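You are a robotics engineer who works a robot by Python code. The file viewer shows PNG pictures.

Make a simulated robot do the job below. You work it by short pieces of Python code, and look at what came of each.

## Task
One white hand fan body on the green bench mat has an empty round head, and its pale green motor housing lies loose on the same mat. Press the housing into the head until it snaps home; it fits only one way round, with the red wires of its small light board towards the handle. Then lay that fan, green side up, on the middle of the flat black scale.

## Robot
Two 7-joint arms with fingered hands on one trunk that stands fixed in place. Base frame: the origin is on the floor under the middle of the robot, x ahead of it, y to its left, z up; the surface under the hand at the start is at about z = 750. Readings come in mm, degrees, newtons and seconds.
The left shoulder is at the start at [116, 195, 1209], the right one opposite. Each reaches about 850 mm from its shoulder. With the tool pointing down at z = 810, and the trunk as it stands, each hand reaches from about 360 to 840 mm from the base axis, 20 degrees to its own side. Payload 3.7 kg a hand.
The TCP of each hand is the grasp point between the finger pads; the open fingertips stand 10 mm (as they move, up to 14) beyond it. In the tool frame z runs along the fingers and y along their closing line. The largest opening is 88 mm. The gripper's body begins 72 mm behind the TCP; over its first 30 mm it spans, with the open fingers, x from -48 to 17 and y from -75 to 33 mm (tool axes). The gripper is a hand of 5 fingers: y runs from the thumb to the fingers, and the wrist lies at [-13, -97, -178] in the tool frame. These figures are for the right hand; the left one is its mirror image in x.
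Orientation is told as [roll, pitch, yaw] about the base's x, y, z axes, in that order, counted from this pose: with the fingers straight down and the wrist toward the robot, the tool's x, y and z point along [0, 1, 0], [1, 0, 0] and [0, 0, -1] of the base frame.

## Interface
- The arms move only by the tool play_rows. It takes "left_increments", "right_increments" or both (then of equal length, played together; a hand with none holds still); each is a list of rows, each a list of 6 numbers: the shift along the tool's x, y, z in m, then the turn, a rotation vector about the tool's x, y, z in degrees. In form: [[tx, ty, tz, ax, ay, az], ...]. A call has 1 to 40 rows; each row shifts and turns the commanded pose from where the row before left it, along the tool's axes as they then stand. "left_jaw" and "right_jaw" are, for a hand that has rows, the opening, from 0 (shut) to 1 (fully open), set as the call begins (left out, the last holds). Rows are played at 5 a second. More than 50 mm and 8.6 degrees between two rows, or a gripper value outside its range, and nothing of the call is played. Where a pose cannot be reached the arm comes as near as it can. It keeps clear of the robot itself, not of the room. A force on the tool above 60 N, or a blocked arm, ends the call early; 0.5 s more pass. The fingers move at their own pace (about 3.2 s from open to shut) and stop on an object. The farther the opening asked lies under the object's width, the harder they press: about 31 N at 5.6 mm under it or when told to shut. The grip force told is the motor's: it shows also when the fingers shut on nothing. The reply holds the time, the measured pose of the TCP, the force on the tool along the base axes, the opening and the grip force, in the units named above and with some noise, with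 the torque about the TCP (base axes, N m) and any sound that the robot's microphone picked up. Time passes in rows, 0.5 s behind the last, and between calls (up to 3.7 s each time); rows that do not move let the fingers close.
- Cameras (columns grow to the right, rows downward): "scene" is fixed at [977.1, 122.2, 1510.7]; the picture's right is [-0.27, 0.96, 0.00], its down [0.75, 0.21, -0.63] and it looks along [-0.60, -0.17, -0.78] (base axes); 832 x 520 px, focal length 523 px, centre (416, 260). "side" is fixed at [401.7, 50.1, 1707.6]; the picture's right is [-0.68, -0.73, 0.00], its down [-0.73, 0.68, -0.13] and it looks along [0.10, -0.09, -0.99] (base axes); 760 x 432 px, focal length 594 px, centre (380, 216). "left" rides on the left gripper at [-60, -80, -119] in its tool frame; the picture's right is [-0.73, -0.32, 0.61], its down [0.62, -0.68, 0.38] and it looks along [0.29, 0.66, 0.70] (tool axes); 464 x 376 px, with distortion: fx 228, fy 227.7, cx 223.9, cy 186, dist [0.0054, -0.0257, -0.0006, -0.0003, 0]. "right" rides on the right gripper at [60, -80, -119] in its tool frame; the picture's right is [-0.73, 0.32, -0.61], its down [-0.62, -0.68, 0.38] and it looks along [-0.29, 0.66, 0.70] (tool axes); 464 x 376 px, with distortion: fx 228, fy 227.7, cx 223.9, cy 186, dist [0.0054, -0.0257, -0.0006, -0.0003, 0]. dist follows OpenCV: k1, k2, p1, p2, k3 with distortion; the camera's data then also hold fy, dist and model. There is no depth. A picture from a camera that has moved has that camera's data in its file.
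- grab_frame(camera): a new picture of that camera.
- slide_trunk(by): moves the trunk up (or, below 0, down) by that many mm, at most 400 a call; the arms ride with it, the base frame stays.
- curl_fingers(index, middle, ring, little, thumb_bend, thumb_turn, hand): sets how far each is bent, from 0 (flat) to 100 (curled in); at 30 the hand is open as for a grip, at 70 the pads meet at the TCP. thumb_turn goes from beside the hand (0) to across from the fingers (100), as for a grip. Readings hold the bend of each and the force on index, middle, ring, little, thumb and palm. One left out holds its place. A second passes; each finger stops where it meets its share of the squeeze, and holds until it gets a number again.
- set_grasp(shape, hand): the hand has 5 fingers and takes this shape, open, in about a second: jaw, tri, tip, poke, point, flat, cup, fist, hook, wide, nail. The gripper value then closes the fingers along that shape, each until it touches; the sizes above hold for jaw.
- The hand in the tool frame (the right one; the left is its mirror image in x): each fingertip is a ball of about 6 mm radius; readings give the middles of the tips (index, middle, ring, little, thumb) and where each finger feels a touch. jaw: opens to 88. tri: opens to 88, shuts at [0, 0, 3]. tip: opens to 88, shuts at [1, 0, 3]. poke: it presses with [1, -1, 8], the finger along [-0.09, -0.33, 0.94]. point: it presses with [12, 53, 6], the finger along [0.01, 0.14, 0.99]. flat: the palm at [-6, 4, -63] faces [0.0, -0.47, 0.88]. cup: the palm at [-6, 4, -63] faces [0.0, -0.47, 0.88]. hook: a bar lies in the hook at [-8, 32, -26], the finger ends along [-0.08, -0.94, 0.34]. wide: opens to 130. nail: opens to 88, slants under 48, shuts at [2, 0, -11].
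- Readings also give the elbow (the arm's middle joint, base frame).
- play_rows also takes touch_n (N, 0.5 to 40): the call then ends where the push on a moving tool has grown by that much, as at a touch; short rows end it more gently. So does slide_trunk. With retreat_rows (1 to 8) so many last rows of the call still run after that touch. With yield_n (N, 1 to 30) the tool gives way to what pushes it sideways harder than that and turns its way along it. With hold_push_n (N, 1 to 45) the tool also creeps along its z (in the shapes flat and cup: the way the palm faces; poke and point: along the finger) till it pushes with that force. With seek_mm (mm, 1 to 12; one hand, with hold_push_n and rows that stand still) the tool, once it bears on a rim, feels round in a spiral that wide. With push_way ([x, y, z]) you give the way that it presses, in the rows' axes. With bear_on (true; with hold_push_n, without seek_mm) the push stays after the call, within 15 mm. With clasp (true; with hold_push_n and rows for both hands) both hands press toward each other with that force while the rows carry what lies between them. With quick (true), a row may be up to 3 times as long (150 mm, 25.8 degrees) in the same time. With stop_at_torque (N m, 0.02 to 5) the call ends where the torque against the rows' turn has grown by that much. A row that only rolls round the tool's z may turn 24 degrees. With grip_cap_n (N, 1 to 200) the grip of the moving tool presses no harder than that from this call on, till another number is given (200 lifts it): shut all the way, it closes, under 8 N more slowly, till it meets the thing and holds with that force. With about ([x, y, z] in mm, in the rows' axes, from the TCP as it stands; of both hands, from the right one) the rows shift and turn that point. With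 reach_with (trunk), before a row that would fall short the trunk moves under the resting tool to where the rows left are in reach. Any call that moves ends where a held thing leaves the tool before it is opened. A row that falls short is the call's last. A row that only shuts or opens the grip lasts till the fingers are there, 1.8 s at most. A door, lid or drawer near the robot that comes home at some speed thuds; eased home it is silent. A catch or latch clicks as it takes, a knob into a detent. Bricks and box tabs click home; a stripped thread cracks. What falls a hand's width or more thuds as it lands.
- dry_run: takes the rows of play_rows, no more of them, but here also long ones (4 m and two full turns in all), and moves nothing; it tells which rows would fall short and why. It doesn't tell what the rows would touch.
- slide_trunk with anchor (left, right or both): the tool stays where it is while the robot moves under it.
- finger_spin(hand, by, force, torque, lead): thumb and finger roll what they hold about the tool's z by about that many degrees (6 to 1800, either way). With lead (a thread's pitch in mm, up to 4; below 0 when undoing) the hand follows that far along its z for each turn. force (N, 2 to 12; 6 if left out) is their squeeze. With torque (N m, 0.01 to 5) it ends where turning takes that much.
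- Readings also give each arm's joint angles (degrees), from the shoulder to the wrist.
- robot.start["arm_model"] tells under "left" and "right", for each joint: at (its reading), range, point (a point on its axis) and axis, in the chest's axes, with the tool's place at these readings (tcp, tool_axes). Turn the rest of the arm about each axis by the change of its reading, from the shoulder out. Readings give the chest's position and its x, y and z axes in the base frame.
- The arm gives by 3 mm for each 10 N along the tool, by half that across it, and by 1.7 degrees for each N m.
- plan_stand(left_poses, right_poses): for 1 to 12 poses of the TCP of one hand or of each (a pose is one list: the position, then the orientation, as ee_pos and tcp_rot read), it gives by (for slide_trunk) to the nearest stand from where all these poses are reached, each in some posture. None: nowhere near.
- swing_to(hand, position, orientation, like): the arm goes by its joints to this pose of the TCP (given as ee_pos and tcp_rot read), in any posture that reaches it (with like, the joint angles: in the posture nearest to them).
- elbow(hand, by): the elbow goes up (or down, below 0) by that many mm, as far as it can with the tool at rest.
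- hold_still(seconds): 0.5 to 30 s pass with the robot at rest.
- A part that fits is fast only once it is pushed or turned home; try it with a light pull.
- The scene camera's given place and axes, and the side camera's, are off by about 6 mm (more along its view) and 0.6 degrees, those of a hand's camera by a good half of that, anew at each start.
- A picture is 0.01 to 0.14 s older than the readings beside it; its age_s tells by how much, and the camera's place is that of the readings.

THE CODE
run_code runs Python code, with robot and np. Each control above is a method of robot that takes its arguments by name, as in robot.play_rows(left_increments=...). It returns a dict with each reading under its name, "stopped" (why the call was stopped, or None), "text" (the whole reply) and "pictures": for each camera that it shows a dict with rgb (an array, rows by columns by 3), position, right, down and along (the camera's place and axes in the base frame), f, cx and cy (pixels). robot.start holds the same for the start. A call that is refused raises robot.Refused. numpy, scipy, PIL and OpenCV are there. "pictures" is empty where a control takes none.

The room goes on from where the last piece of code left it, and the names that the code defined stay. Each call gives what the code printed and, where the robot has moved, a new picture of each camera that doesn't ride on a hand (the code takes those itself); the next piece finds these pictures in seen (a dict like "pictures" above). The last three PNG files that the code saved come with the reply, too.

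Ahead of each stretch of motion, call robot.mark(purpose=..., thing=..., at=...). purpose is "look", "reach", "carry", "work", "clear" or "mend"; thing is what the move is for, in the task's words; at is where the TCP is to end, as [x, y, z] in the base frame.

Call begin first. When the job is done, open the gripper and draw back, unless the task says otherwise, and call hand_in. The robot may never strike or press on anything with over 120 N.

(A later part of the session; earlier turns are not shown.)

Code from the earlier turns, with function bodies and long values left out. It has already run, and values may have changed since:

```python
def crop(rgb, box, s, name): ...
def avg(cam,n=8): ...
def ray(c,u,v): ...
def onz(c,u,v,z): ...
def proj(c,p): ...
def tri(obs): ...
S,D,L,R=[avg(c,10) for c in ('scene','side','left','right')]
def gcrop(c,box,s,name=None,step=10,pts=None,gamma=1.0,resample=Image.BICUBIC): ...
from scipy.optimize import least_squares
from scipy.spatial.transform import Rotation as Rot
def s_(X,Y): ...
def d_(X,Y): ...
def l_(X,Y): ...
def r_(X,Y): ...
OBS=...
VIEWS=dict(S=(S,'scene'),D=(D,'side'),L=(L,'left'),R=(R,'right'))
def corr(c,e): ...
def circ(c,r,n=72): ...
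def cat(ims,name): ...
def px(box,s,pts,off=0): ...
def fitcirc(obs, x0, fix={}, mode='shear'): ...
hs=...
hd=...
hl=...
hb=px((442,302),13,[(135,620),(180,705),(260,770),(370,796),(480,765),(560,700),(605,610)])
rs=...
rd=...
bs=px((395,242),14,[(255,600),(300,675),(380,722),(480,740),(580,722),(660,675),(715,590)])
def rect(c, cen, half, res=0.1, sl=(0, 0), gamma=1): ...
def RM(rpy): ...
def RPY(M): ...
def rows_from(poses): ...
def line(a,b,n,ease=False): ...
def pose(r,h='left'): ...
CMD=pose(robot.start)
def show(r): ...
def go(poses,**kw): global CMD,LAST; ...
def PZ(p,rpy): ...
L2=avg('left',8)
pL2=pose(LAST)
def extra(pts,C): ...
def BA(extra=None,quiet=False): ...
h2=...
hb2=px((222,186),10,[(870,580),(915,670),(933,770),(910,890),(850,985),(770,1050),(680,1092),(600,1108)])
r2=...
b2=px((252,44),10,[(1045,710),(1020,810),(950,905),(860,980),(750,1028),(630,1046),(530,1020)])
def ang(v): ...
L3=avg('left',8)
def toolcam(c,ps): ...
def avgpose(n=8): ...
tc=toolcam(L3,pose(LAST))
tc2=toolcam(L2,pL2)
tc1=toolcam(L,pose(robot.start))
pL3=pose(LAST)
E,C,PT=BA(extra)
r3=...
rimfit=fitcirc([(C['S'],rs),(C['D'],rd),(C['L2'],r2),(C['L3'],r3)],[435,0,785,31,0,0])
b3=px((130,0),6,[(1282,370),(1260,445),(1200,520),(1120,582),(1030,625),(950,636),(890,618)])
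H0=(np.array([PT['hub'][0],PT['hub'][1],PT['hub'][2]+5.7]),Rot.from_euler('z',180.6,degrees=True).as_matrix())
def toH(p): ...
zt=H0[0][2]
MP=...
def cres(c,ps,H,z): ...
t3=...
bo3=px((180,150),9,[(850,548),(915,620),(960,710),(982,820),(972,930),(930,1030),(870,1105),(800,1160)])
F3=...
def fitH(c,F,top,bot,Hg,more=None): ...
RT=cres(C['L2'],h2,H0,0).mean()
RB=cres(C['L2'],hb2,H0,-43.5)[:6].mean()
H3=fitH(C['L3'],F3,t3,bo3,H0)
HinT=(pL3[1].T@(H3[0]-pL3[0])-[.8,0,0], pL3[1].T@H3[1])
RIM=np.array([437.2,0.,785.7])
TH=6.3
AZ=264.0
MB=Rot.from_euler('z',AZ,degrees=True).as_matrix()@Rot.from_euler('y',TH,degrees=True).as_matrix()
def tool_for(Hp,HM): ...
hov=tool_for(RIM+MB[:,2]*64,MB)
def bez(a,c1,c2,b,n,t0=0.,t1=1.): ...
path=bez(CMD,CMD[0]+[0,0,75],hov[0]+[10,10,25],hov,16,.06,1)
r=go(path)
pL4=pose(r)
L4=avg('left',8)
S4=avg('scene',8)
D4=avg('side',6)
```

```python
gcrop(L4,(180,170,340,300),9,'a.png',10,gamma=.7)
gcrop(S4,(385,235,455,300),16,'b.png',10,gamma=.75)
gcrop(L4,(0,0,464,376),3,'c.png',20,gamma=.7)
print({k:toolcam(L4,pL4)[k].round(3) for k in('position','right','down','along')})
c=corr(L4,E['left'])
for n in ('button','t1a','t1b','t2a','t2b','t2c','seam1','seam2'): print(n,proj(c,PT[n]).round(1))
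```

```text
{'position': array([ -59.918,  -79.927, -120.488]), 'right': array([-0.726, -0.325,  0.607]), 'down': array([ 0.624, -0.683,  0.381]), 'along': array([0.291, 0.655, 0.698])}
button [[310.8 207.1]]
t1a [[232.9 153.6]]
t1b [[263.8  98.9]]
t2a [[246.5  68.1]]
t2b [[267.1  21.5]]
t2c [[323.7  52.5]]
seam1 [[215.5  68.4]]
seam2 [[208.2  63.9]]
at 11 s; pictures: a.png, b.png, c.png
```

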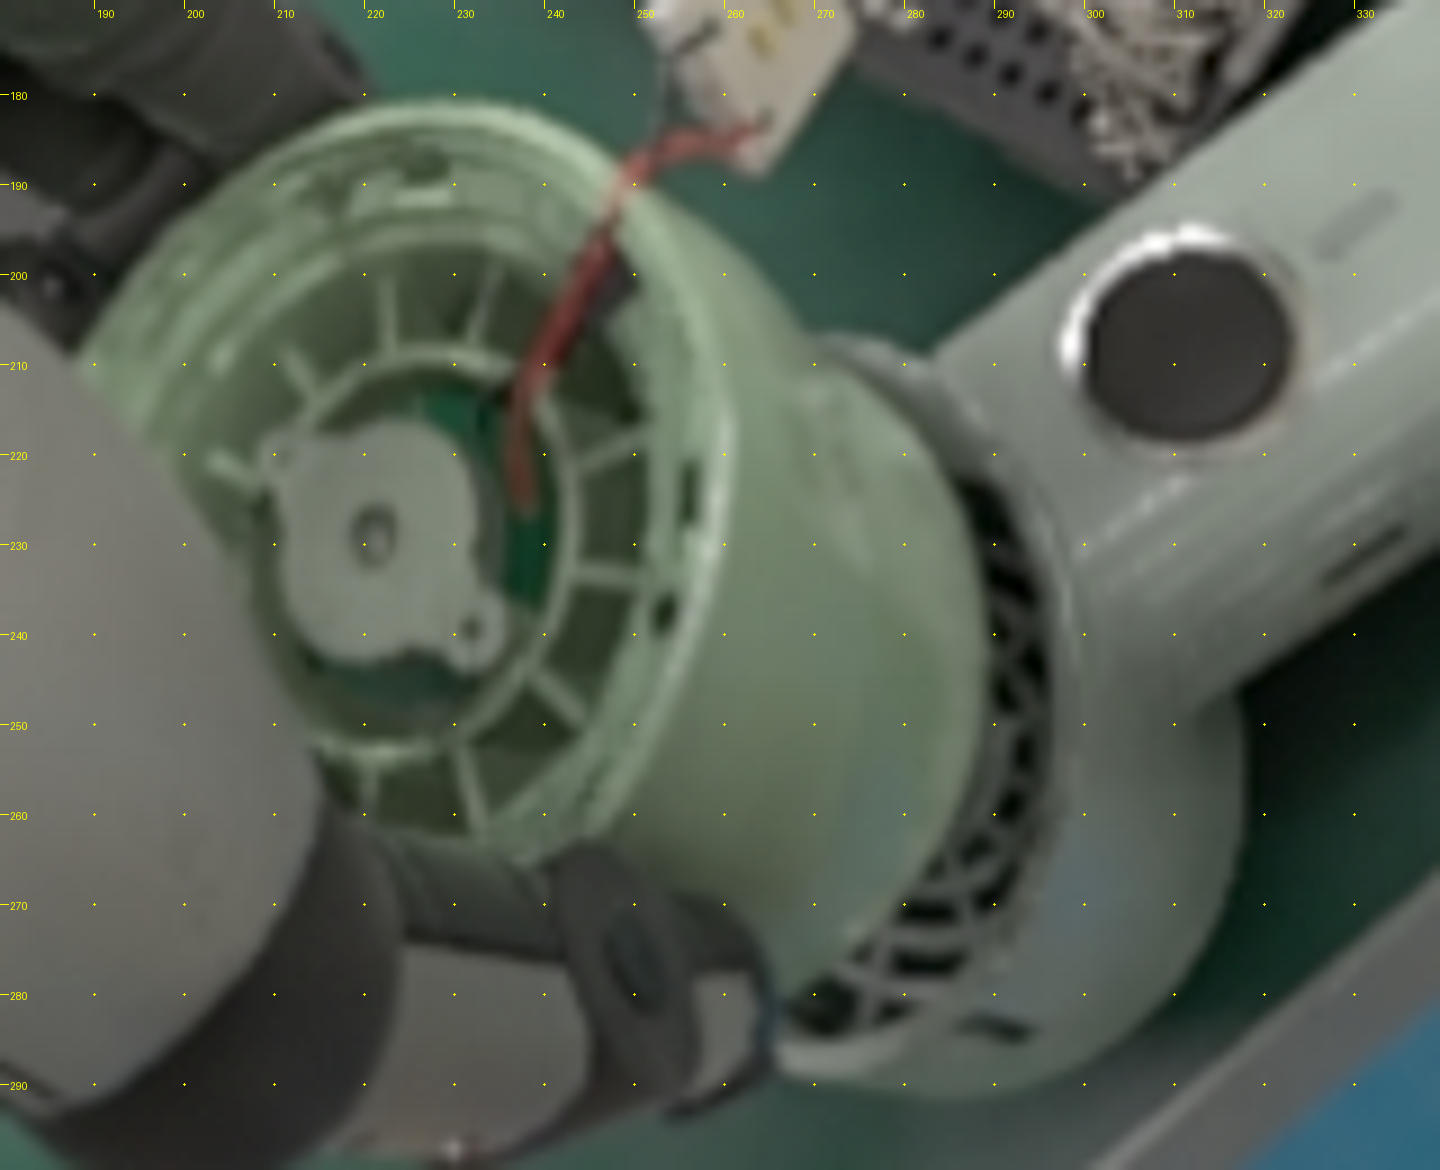

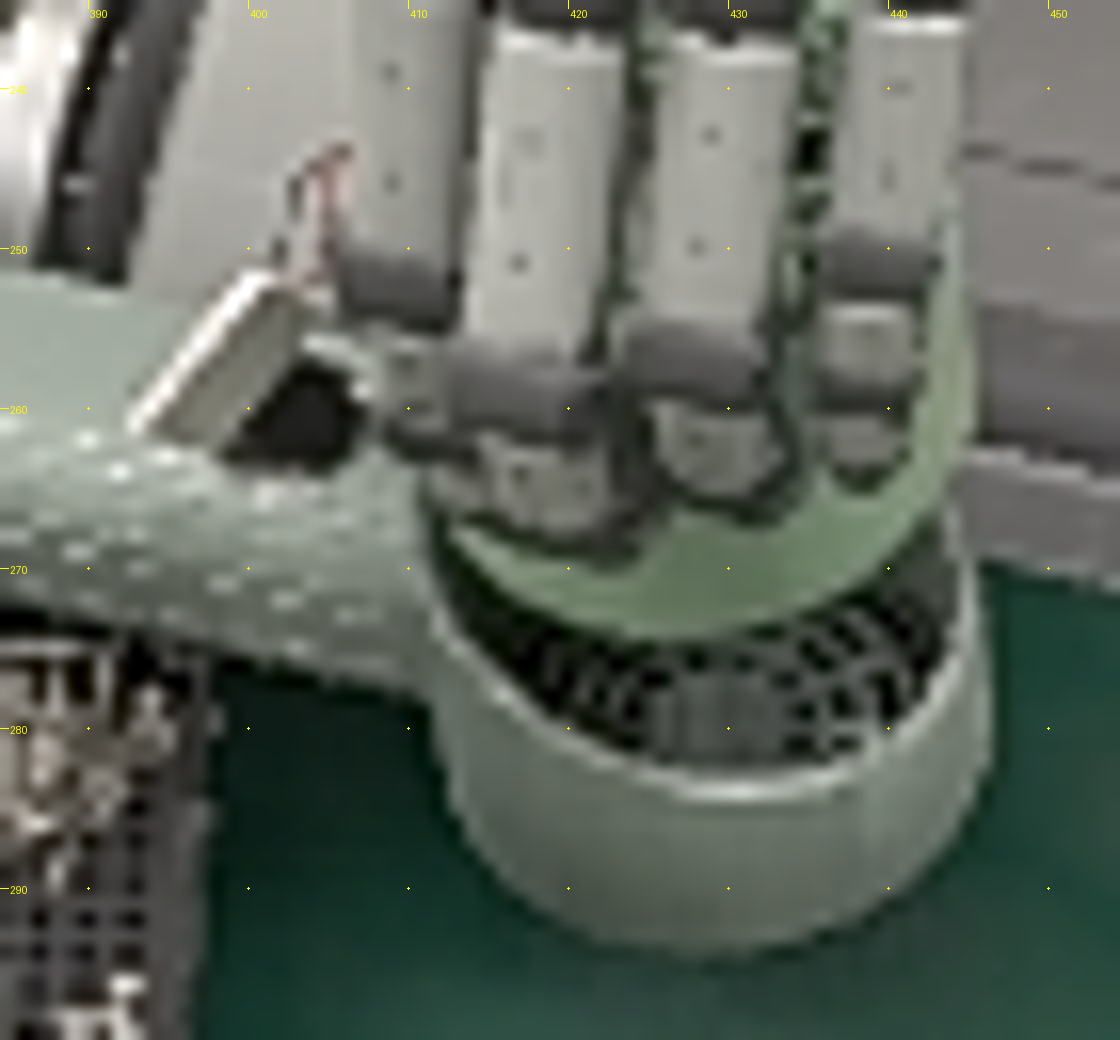

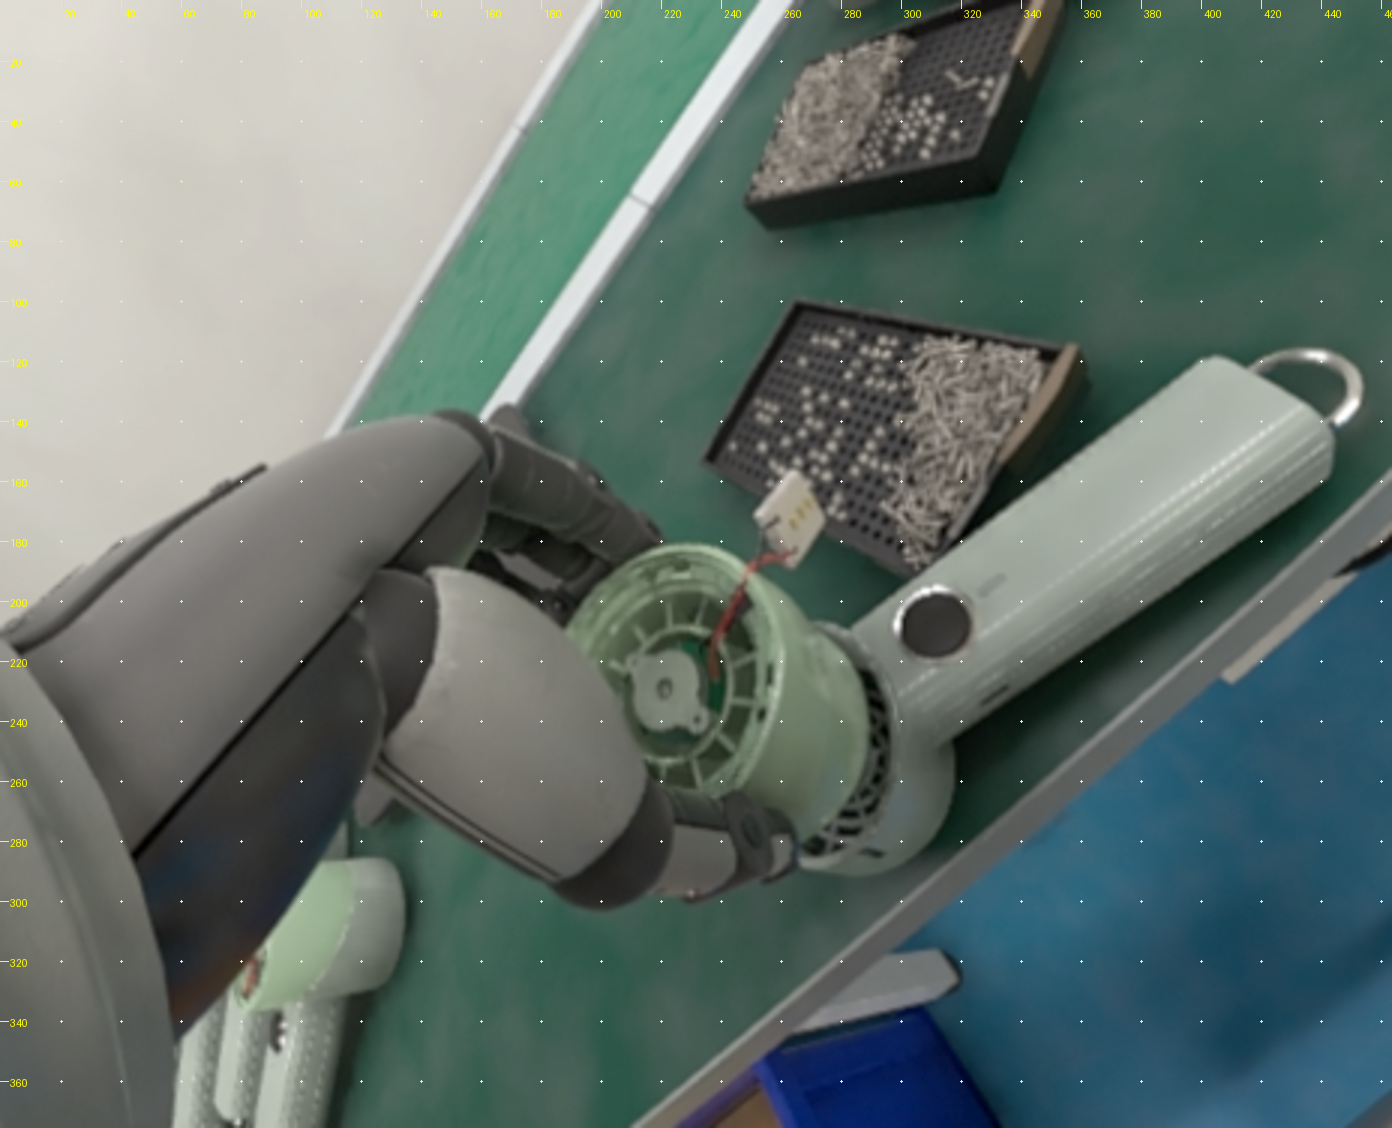

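```python
VIEWS['L4']=(L4,'left')
for n,uv in dict(button=(311.3,208),t1a=(232.9,153.6),t1b=(264.5,99.7),t2a=(247.2,68.2),seam1=(217,69.3),seam2=(209.3,64.5)).items(): OBS[n]['L4']=uv
OBS['mark']=dict(S=px((345,236),10,[(499,235)])[0],D=px((390,190),9,[(1365,380)],1100)[0],L2=(285.2,73.7),L4=(330.2,194.4))
E,C,PT=BA(extra)
r4=px((180,170),9,[(835,345),(900,365),(965,420),(1025,500),(1062,610),(1068,720),(1052,830),(1015,930),(955,1005),(880,1050),(810,1058)])
rimfit=fitcirc([(C['S'],rs),(C['D'],rd),(C['L2'],r2),(C['L3'],r3),(C['L4'],r4)],[435,0,785,31,0,0]); print('rim',rimfit)
rimfit2=fitcirc([(C['S'],rs),(C['L4'],r4)],[435,0,785,31,0,0]); print('rim',rimfit2)
b4=px((180,170),9,[(1243,720),(1243,820),(1218,915),(1165,1000),(1090,1062),(1000,1095),(920,1100)])
print('head bottom',fitcirc([(C['S'],bs),(C['L2'],b2),(C['L3'],b3),(C['L4'],b4)],[435,0,755,31,0,0]))
H0=(np.array([PT['hub'][0],PT['hub'][1],PT['hub'][2]+5.7]),H0[1])
F4=dict(hub=(221.1,229.1),e1=(211,220),e2=(232,239.5),h1=(216.5,191.1),h2=(253.3,237.8),s1=(226.4,188.3),s2=(256.1,224.6))
t4=px((180,170),9,[(85,345),(160,245),(250,163),(350,112),(450,98),(550,122),(665,230),(718,340),(738,470),(718,620),(675,730)])
bo4=px((180,170),9,[(850,372),(915,438),(962,525),(988,640),(978,755),(935,852),(872,928),(805,985)])
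bs4=px((385,235),16,[(455,540),(510,595),(580,628),(670,641),(760,628),(850,588),(920,525)])
Hg=(pL4[0]+pL4[1]@HinT[0],pL4[1]@HinT[1])
RIM=rimfit[0][:3]
def rel(H,RIM=None):
    print(' top',(MB.T@(H[0]-RIM)).round(2),'bottom',(MB.T@(H[0]-43.5*H[1][:,2]-RIM)).round(2),'rot',Rot.from_matrix(MB.T@H[1]).as_rotvec(degrees=True).round(2))
rel(Hg,RIM)
H4=fitH(C['L4'],F4,t4,bo4,Hg); rel(H4,RIM)
H4b=fitH(C['L4'],F4,t4,bo4,Hg,lambda H:(cres(C['S'],bs4,H,-43.5)-28.9)/.5); rel(H4b,RIM); rel(H4b,rimfit2[0][:3])
print([ang(PT[k]-RIM) for k in('button','mark')])
```

```text
scene [ 0.96  3.12 -9.18 -0.29  0.34  0.39]
side [0.06 1.41 1.   0.03 0.16 0.01]
left [-1.16 -1.32  5.91 -0.08  0.34 -0.25]
right [-2.32 -1.73 -7.91  0.02 -0.36  0.11]
[ 0.06  0.03  0.   -0.01  0.01  0.03 -0.11 -0.22 -0.19  0.04 -0.01 -0.02  0.14  0.33  0.28 -0.06  0.04  0.   -0.13 -0.17 -0.03  0.02 -0.03 -0.03]
dA [644.7  51.3 768.5] [0.5 0.6 0.8] {'S': [0.1, 0.0], 'D': [-0.2, -0.1], 'L': [0.2, -0.0], 'R': [-0.1, 0.1]}
dB [644.5  76.2 768.5] [0.6 0.6 0.8] {'S': [0.2, -0.4], 'D': [-0.0, -0.1], 'L': [-0.2, -0.3]}
dC [705.7  75.7 768.5] [0.6 0.6 0.8] {'S': [-0.1, 0.1], 'D': [0.3, -0.2], 'L': [-0.0, -0.3], 'R': [-0.3, -0.1], 'L2': [0.0, 0.1]}
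dD [705.2  51.3 768.6] [0.6 0.6 0.8] {'S': [0.0, 0.0], 'D': [0.1, -0.1], 'L': [0.1, 0.2], 'R': [0.3, 0.1], 'L2': [0.2, 0.2]}
seam1 [ 765.7 -101.2  753.7] [0.8 0.8 1. ] {'S': [0.1, 0.2], 'D': [-0.1, -0.3], 'R': [-0.1, 0.2], 'L': [0.5, 0.5], 'L4': [-0.4, -0.3]}
seam2 [ 799.3 -100.8  755.6] [0.8 0.9 1. ] {'S': [-0.1, 0.0], 'D': [0.2, 0.1], 'R': [0.1, 0.0], 'L': [-0.1, 0.2], 'L4': [-0.2, -0.0]}
t1a [562.6 -25.8 768.9] [0.4 0.5 0.7] {'S': [-0.4, -0.2], 'D': [0.0, 0.2], 'R': [-0.6, -0.1], 'L2': [-1.0, 0.2], 'L3': [-0.3, -0.1], 'L4': [0.4, 0.3]}
t1b [580.1 -97.2 769.5] [0.5 0.6 0.8] {'S': [-0.4, -0.6], 'D': [-0.5, -0.0], 'R': [0.1, 0.1], 'L2': [0.4, -0.0], 'L3': [0.5, 0.7], 'L4': [-0.1, -0.3]}
t2a [ 654.5 -119.8  769.2] [0.7 0.7 0.8] {'S': [-0.4, 0.3], 'D': [-0.2, 0.3], 'R': [0.0, 0.4], 'L4': [-0.1, 0.2]}
t2b [ 684.5 -186.9  769.1] [0.8 0.9 0.9] {'S': [-0.1, 0.3], 'D': [0.0, 0.3], 'R': [0.1, 0.2]}
t2c [ 551.  -165.7  768.4] [0.6 0.7 0.8] {'S': [0.5, -0.5], 'D': [0.3, -0.6], 'R': [0.0, -0.9], 'L2': [-0.2, -0.5], 'L3': [0.6, -0.1]}
hub [550.3  99.6 789.5] [0.4 0.5 1. ] {'S': [0.0, 0.1], 'D': [-0.3, -0.0], 'L': [0.1, -0.0], 'L2': [0.1, -0.2]}
board [556.2 280.2 814.4] [0.7 0.7 1.5] {'S': [0.2, 0.0], 'D': [0.2, 0.1], 'L': [-0.0, -0.2]}
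button [431.8 -47.5 787.8] [0.5 0.5 0.7] {'S': [0.3, 0.0], 'D': [0.3, 0.6], 'L2': [-0.0, -0.2], 'L3': [-0.3, 0.2], 'L4': [0.0, -0.1]}
floor [437.6   4.1 756.1] [0.5 0.7 1.1] {'S': [-0.0, 0.7], 'D': [-0.2, -0.0], 'L2': [0.1, -0.5]}
cap [619.6 327.5 819.8] [0.8 0.8 1.5] {'S': [-0.1, 0.0], 'D': [0.1, 0.0], 'L': [-0.2, 0.1]}
hub2 [ 709.4 -257.1  810.1] [1.  1.1 1.4] {'S': [0.4, 0.2], 'R': [0.4, 0.2]}
mark [430.2 -63.5 785.7] [0.5 0.5 0.8] {'S': [0.1, -0.3], 'D': [0.1, -0.2], 'L2': [0.3, 0.2], 'L4': [-0.1, -0.1]}
[-0.6  0.6  0.1  0.  -0.3  0.3]
rim (array([436.83,  -0.23, 785.7 ,  30.44,  -0.02,  -0.25]), np.float64(0.38))
rim (array([437.25,  -0.2 , 785.88,  30.58,   0.  ,  -0.25]), np.float64(0.3))
head bottom (array([436.58,   3.16, 753.91,  30.96,  -0.04,   0.08]), np.float64(0.35))
 top [-2.04 -0.26 63.56] bottom [-2.   -0.12 20.06] rot [ 0.18 -0.06 -0.  ]
dx [-1.19 -1.16  1.02  0.64 -0.19  0.32] sd [0.26 0.18 0.35 0.33 0.3  0.29] res [ 0.5  0.5  0.6 -0.7  0.5  0.8  0.3  1.8 -0.5 -0.3 -0.5  0.4 -0.5  0.3 -0.2 -0.8 -0.3 -0.2 -0.6 -1.  -1.8 -1.  -0.   0.5  0.5  0.1 -0.6 -0.6  0.5  1.2  0.4
 -0.6 -0.2]
 top [-0.88 -1.31 64.72] bottom [-1.34 -1.11 21.22] rot [0.27 0.6  0.33]
dx [-0.54 -0.76  0.11  0.33 -0.45  0.22] sd [0.13 0.11 0.15 0.3  0.28 0.29] res [ 1.1  0.2  1.2 -0.8  0.9  0.5  0.6  2.1 -0.6 -0.5 -0.4  0.8 -0.8  0.4  0.5 -0.2  0.1  0.1 -0.3 -0.7 -1.5 -0.7  0.2  0.6  0.6 -0.3 -0.7 -0.4  0.9  1.8  1.3
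  0.4  0.9 -0.2  0.4  0.9  1.   0.5 -0.1 -0.2]
 top [-1.24 -0.71 63.76] bottom [-1.49 -0.28 20.26] rot [0.57 0.32 0.26]
 top [-1.15 -1.13 63.59] bottom [-1.39 -0.69 20.09] rot [0.57 0.32 0.26]
[np.float64(-96.02505457304959), np.float64(-95.98292869657766)]
at 11 s; pictures: none, as the robot has not moved
```

```python
HinT=(pL4[1].T@(H4b[0]-pL4[0]), pL4[1].T@H4b[1])
a=(CMD[0]+MB@np.array([1.1,0.6,-4.5]),Rot.from_rotvec(-MB@np.radians([.4,.3,.25])).as_matrix()@CMD[1])
b=(a[0]-MB[:,2]*30,a[1])
robot.mark(purpose='work',thing='pale green motor housing into the fan head',at=[float(v) for v in b[0]])
r=go([a]+line(a,(a[0]-MB[:,2]*20,a[1]),5)+line((a[0]-MB[:,2]*20,a[1]),b,5),touch_n=3)
print(r['text'][:400])
def Hnow(r): p=pose(r); return (p[0]+p[1]@HinT[0],p[1]@HinT[1])
rel(Hnow(r),RIM)
pL5=pose(r); L5=avg('left',8); S5=avg('scene',8)
gcrop(L5,(170,100,464,320),5,'a.png',10,gamma=.7)
gcrop(S5,(345,230,465,305),11,'b.png',10,gamma=.75)
```

```text
t 13.8 stopped None
  ee_pos [437.8, -3.1, 803.4]
  tcp_rot [6.0, -0.1, -7.4]
  contact_force [-1.3, -1.3, 0.3]
  moment [-0.01, -0.03, 0.01]
  opening 48.6
  grip_force 18.6
  finger forces [8.2, 5.3, 2.0, 0.0, 14.8, 0.0]
  fingertips [[-4.7, 33.1, 3.2], [8.9, 34.0, 4.6], [23.5, 28.2, -0.9], [35.7, 28.4, -9.3], [-0.4, -33.6, 2.3]]
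  joint angles [17.6, 10.9, -49.1, 120.0, -18.0, -90.4, 37.9]
  * left_touch [[-5.1, 30.3, 3.2], [9.7, 29.8, 3.3], [21.2, 23.6, 0.1], None, [0.2, -30.2, 3.6]]
  * left joints allow a turn about the tool's z of [260.0, -80.0]
time: 13.8
left_ee_pos: [437.8, -3.1, 803.4]
left_tcp_rot: [6.0, -0.1, -7.4]
left_contact_force: [-1.3, -1.3, 0.3]
left_moment: [-0.01, -0.03, 0.01]
left_opening: 48.6
left_grip_force: 18.6
left_shape: jaw
left_bend: [45.0, 45.0, 51.0, 52.0, 53.0, 99.0]
left_finger forces: [8.2, 5.3, 2.0, 0.0, 14.8, 0.0]
left_fingertips: [[-4.7, 33.1, 3.2], [8.9, 34.0, 4.6], [23.5, 28.2, -0.9], [35.7, 28.4, -9.3],
 top [-0.48  2.64 30.33] bottom [ -0.51   2.61 -13.17] rot [-0.03  0.03  0.19]
at 14 s; pictures: scene, side, a.png, b.png
```

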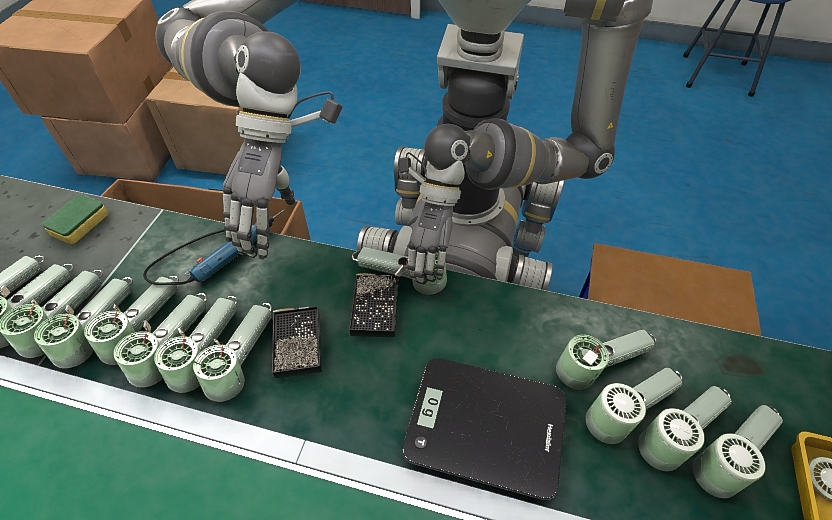

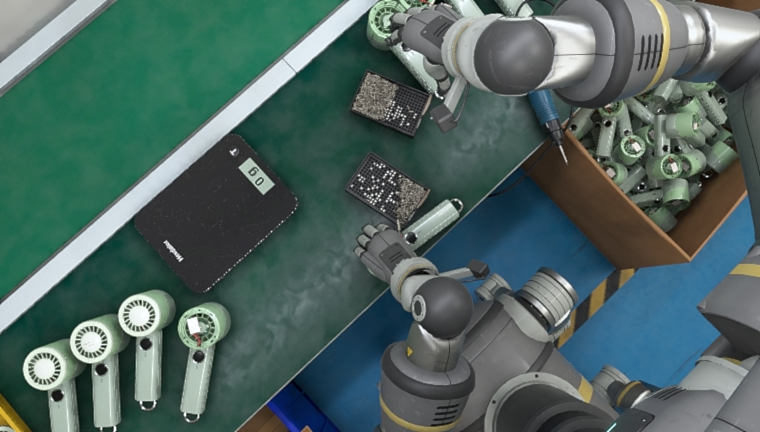

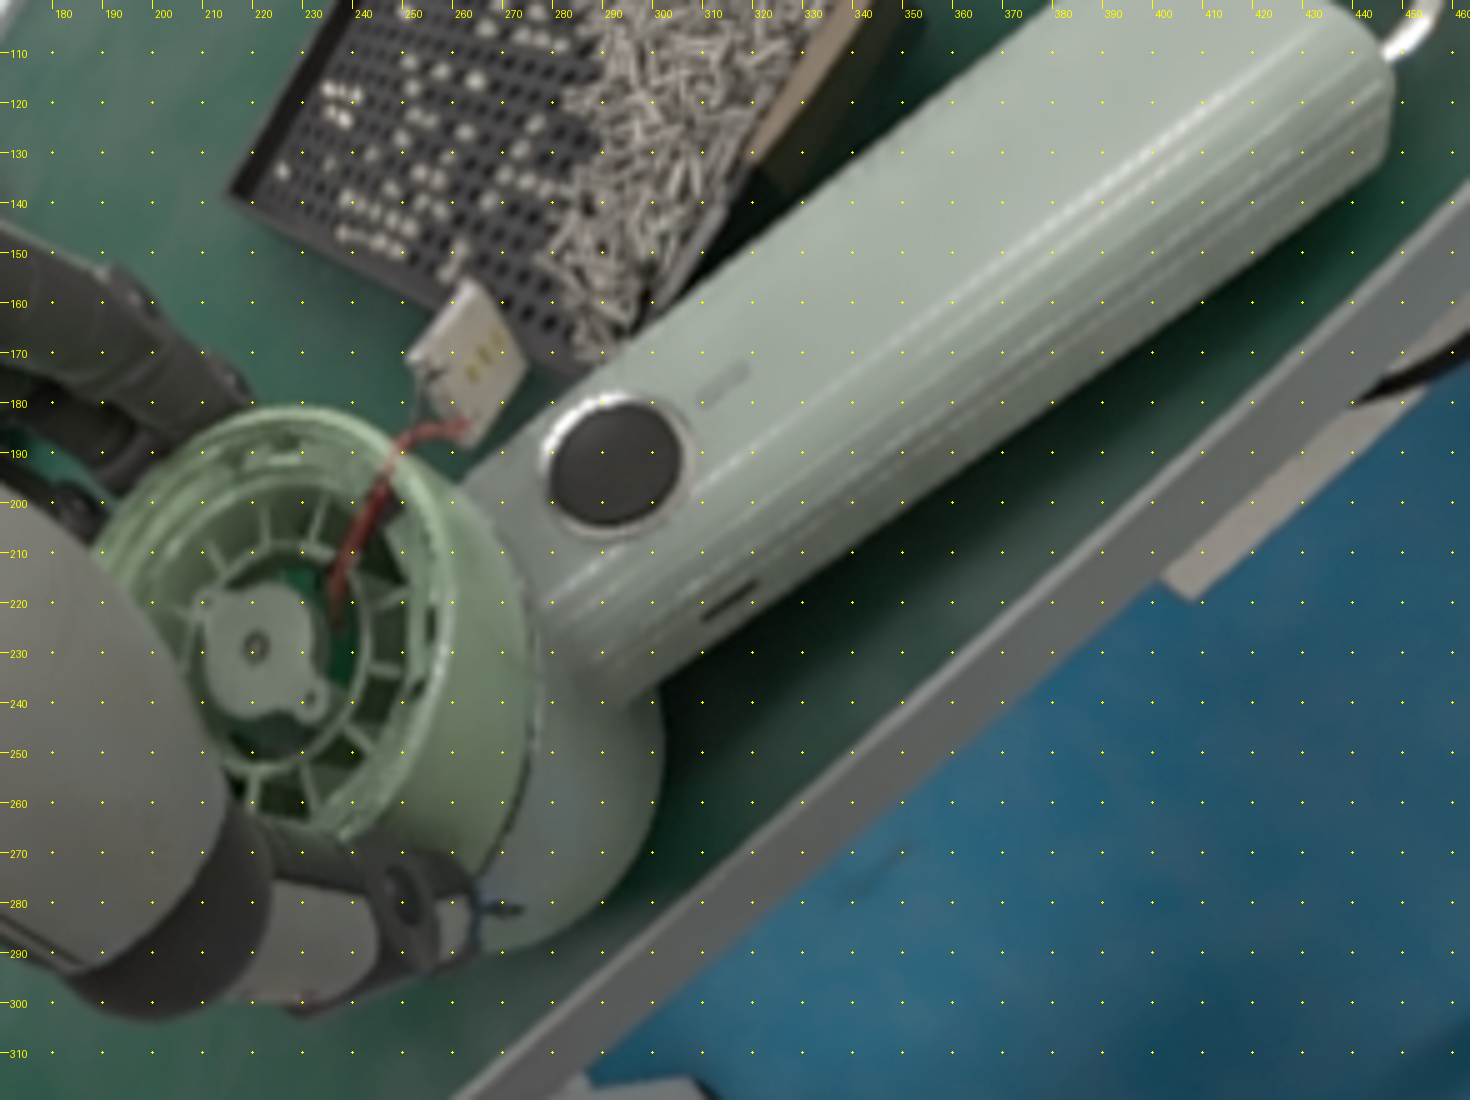

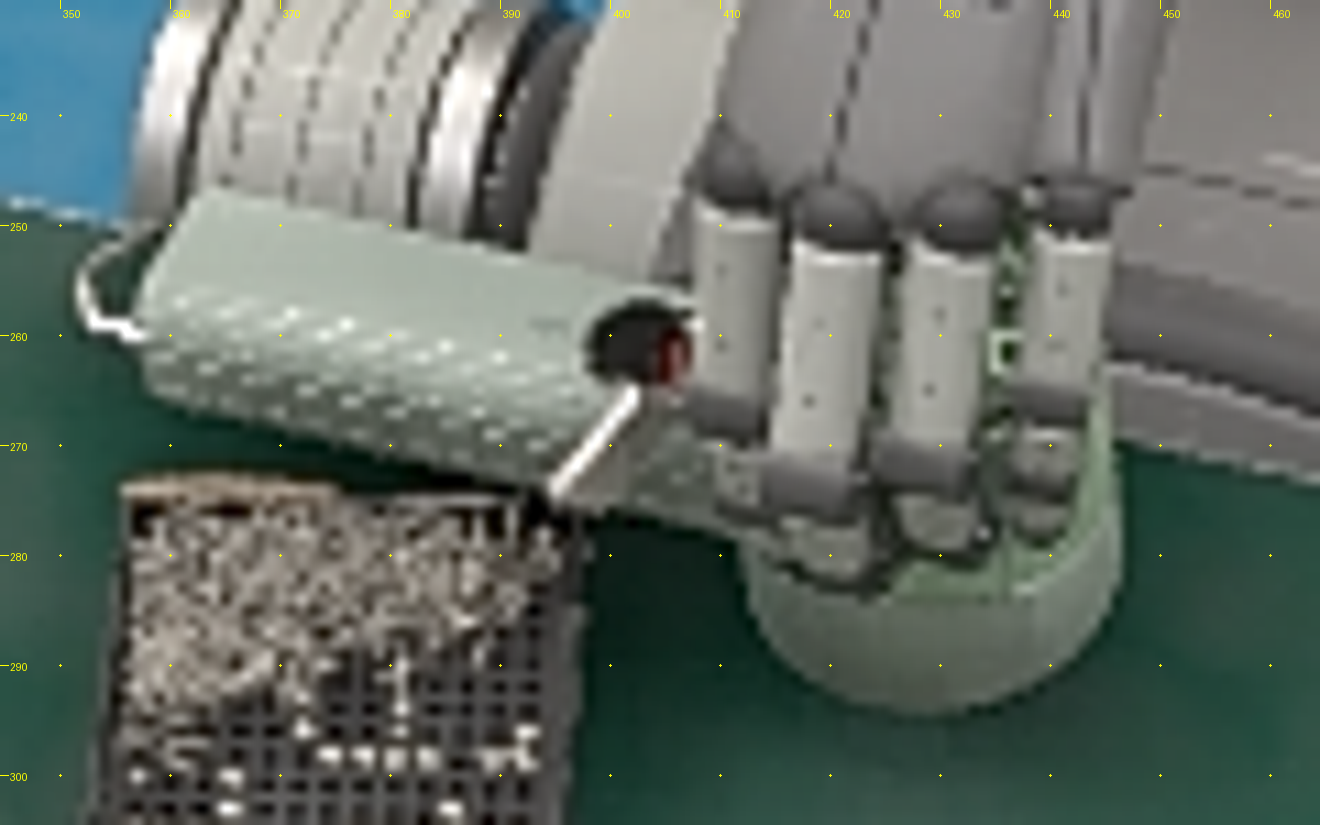

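```python
piv=np.array([437.3,3.6,752.9])+30*MB[:,0]
ps=[]
for i in range(1,5):
    Q=Rot.from_rotvec(-MB[:,1]*np.radians(6.2*i/4)).as_matrix()
    ps.append((piv+Q@(CMD[0]-piv-MB[:,2]*2.0*i/4)+np.array([-.6,0,0])*i/4,Q@CMD[1]))
end=(ps[-1][0]-[0,0,10],ps[-1][1])
ps+=line(ps[-1],end,7)
print([p.round(1) for p,M in ps],RPY(end[1]))
robot.mark(purpose='work',thing='pale green motor housing into the fan head',at=[float(v) for v in ps[3][0]])
r=go(ps,left_jaw=0.35,touch_n=24)
pL6=pose(r); L6=avg('left',8); S6=avg('scene',8)
gcrop(L6,(170,100,464,320),5,'a.png',10,gamma=.7)
gcrop(S6,(345,230,465,305),11,'b.png',10,gamma=.75)
```

```text
[array([435.6,  -3.4, 801.4]), array([435.5,  -2. , 800.3]), array([435.5,  -0.6, 799.1]), array([435.5,   0.7, 797.9]), array([435.5,   0.7, 796.5]), array([435.5,   0.7, 795. ]), array([435.5,   0.7, 793.6]), array([435.5,   0.7, 792.2]), array([435.5,   0.7, 790.8]), array([435.5,   0.7, 789.3]), array([435.5,   0.7, 787.9])] [-0.15291887 -0.26941524 -7.56124761]
t 16.1 stopped None
  ee_pos [437.5, 1.8, 796.8]
  tcp_rot [-0.1, -0.6, -7.2]
  contact_force [-3.3, 1.6, 17.0]
  moment [0.02, 0.1, 0.05]
  opening 43.6
  grip_force 31.5
  finger forces [16.5, 11.0, 3.9, 0.0, 32.7, 0.0]
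  fingertips [[-4.4, 32.7, 3.1], [10.2, 33.2, 2.9], [22.8, 26.0, 0.0], [35.7, 28.4, -9.3], [-0.4, -33.6, 2.3]]
  joint angles [15.1, 13.4, -45.5, 121.3, -12.8, -84.2, 39.6]
  * left_touch [[-4.5, 29.9, 3.5], [9.8, 30.1, 3.3], [20.5, 24.7, 0.5], None, [-0.1, -29.2, 1.8]]
  * left joints allow a turn about the tool's z of [260.0, -90.0]
  * heard snap
at 16 s; pictures: scene, side, a.png, b.png
```

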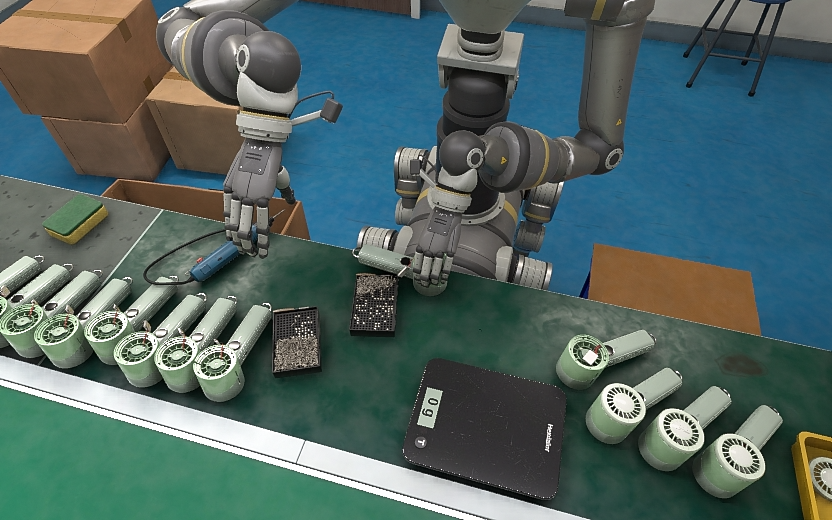

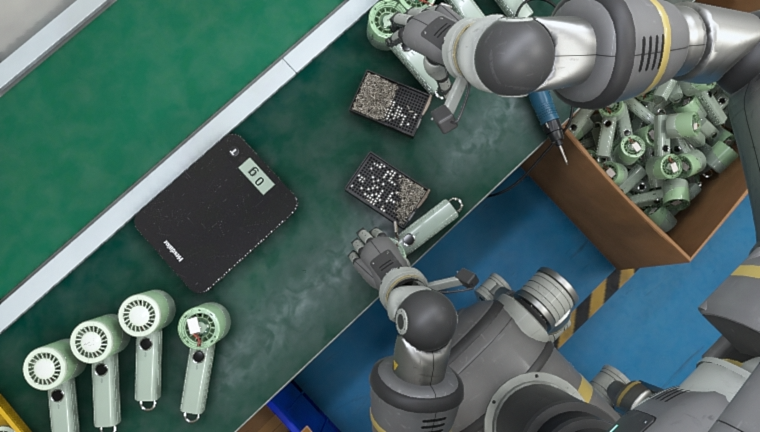

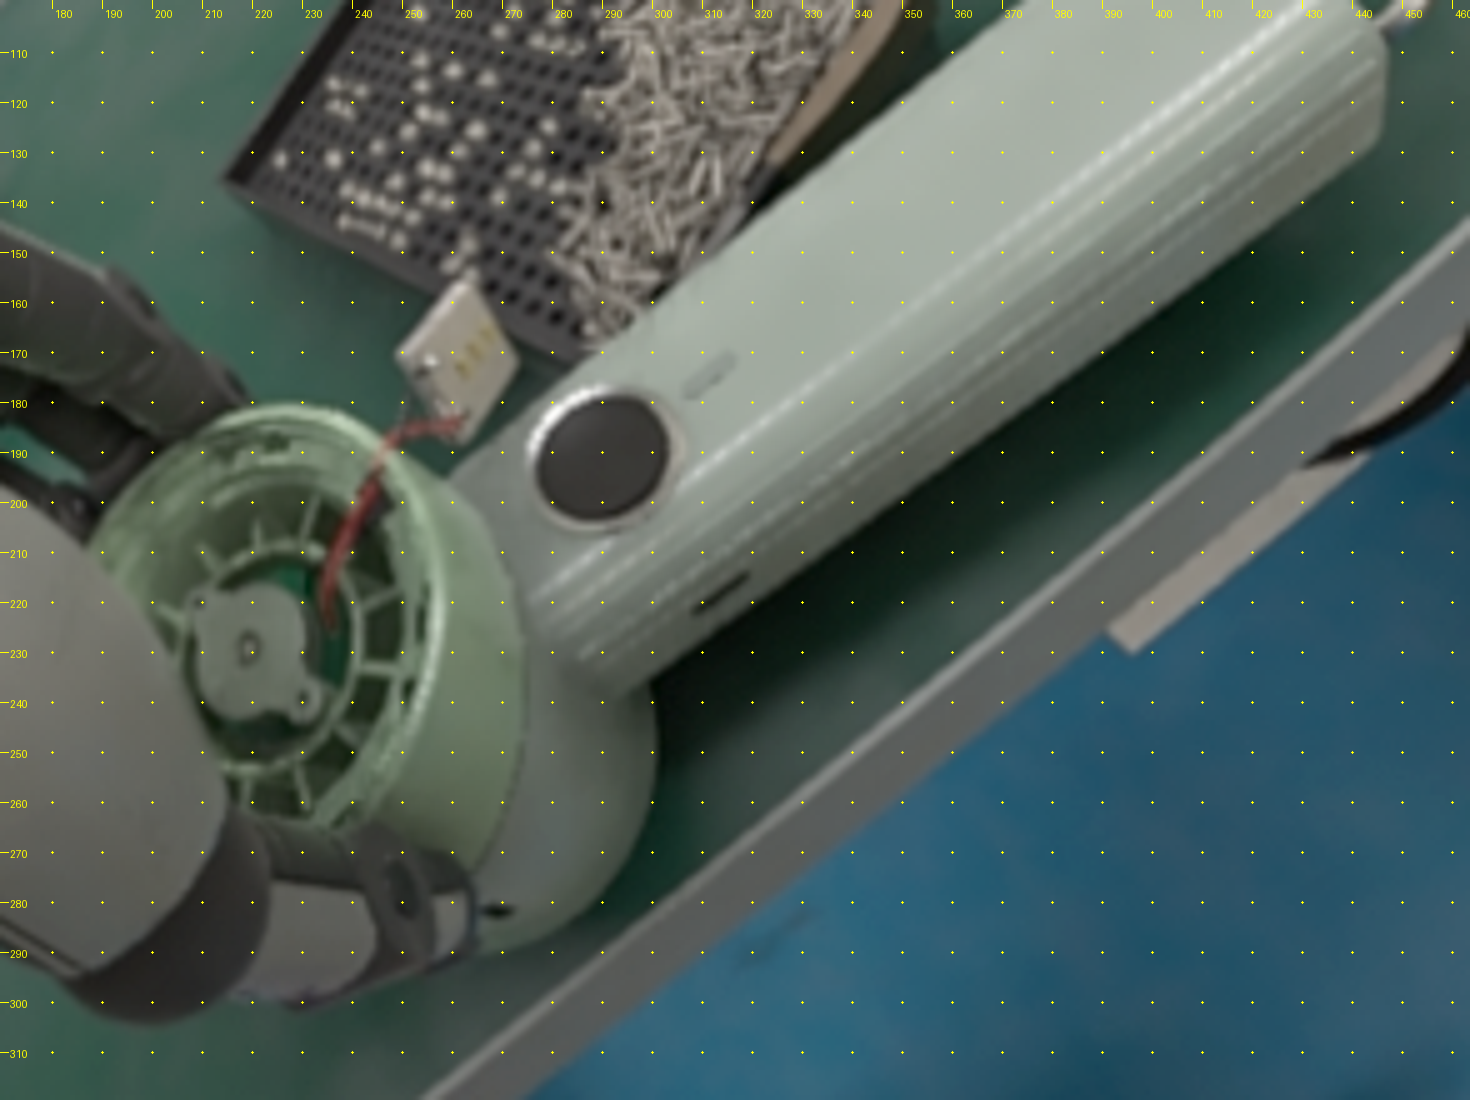

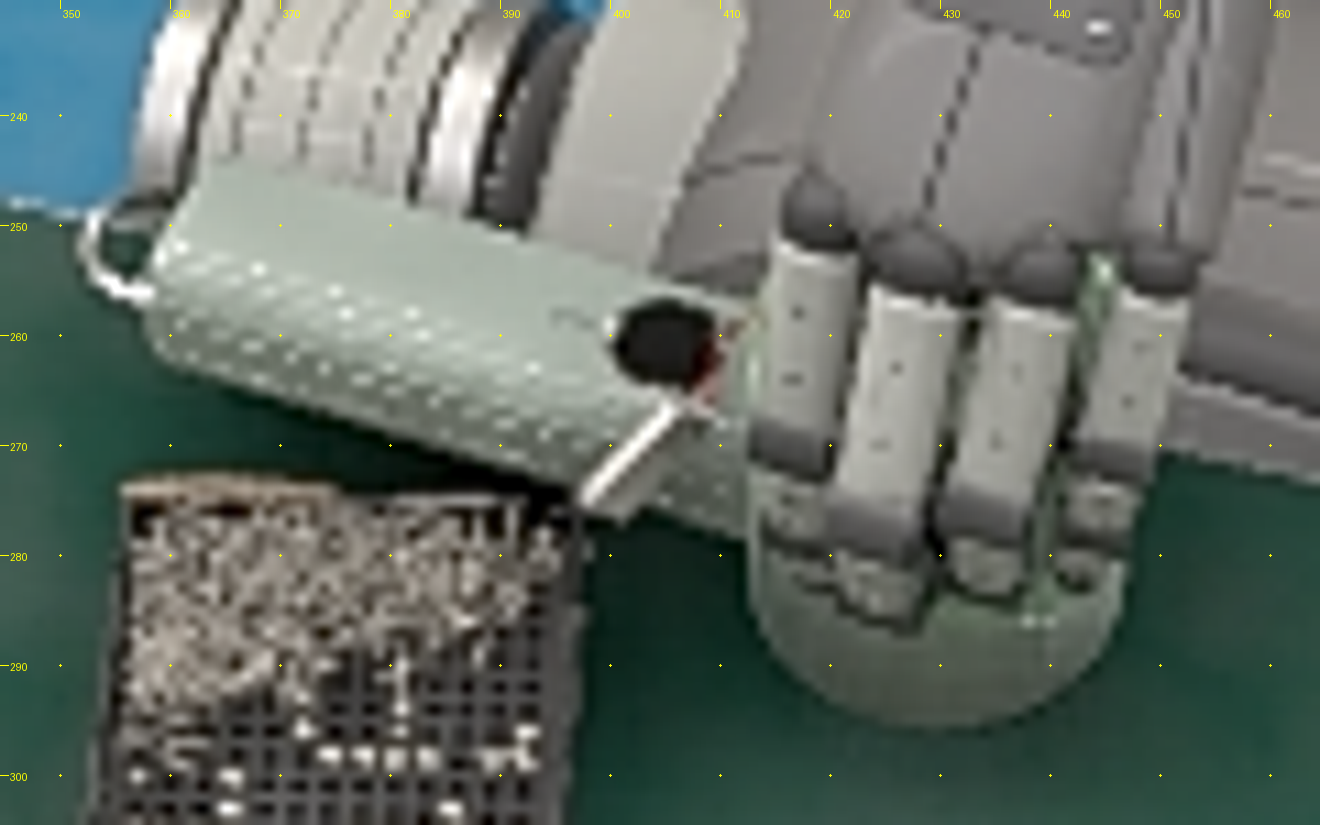

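```python
cat([rect(C[k],[675,147,768.5],(100,125),.3,gamma=.7) for k in 'SD'],'c.png')
robot.mark(purpose='carry',thing='assembled hand fan',at=[705,177,817])
r=go(line(CMD,(CMD[0]+[0,0,40],CMD[1]),5,True))
pL7=pose(r); L7=avg('left',8); S7=avg('scene',8)
gcrop(L7,(170,80,464,320),5,'a.png',10,gamma=.7)
gcrop(S7,(345,220,465,305),11,'b.png',10,gamma=.75)
print(CMD[0])
```

```text
t 17.5 stopped None
  ee_pos [436.9, 3.1, 828.3]
  tcp_rot [0.2, -0.2, -7.4]
  contact_force [0.7, 0.2, -1.1]
  moment [0.06, -0.03, -0.03]
  opening 43.9
  grip_force 31.1
  finger forces [16.9, 11.3, 3.9, 0.0, 31.5, 0.0]
  fingertips [[-4.4, 32.7, 3.1], [10.2, 33.2, 2.9], [22.8, 26.0, 0.0], [35.7, 28.4, -9.3], [-0.4, -33.6, 2.3]]
  joint angles [17.4, 12.5, -45.5, 125.7, -11.7, -91.0, 38.0]
  * left_touch [[-4.1, 29.4, 3.3], [9.7, 30.4, 3.4], [20.5, 23.9, 0.4], None, [0.0, -30.0, 2.1]]
  * left joints allow a turn about the tool's z of [260.0, -70.0]
[435.53233158   0.73089127 827.8965738 ]
at 18 s; pictures: scene, side, c.png, a.png, b.png
```

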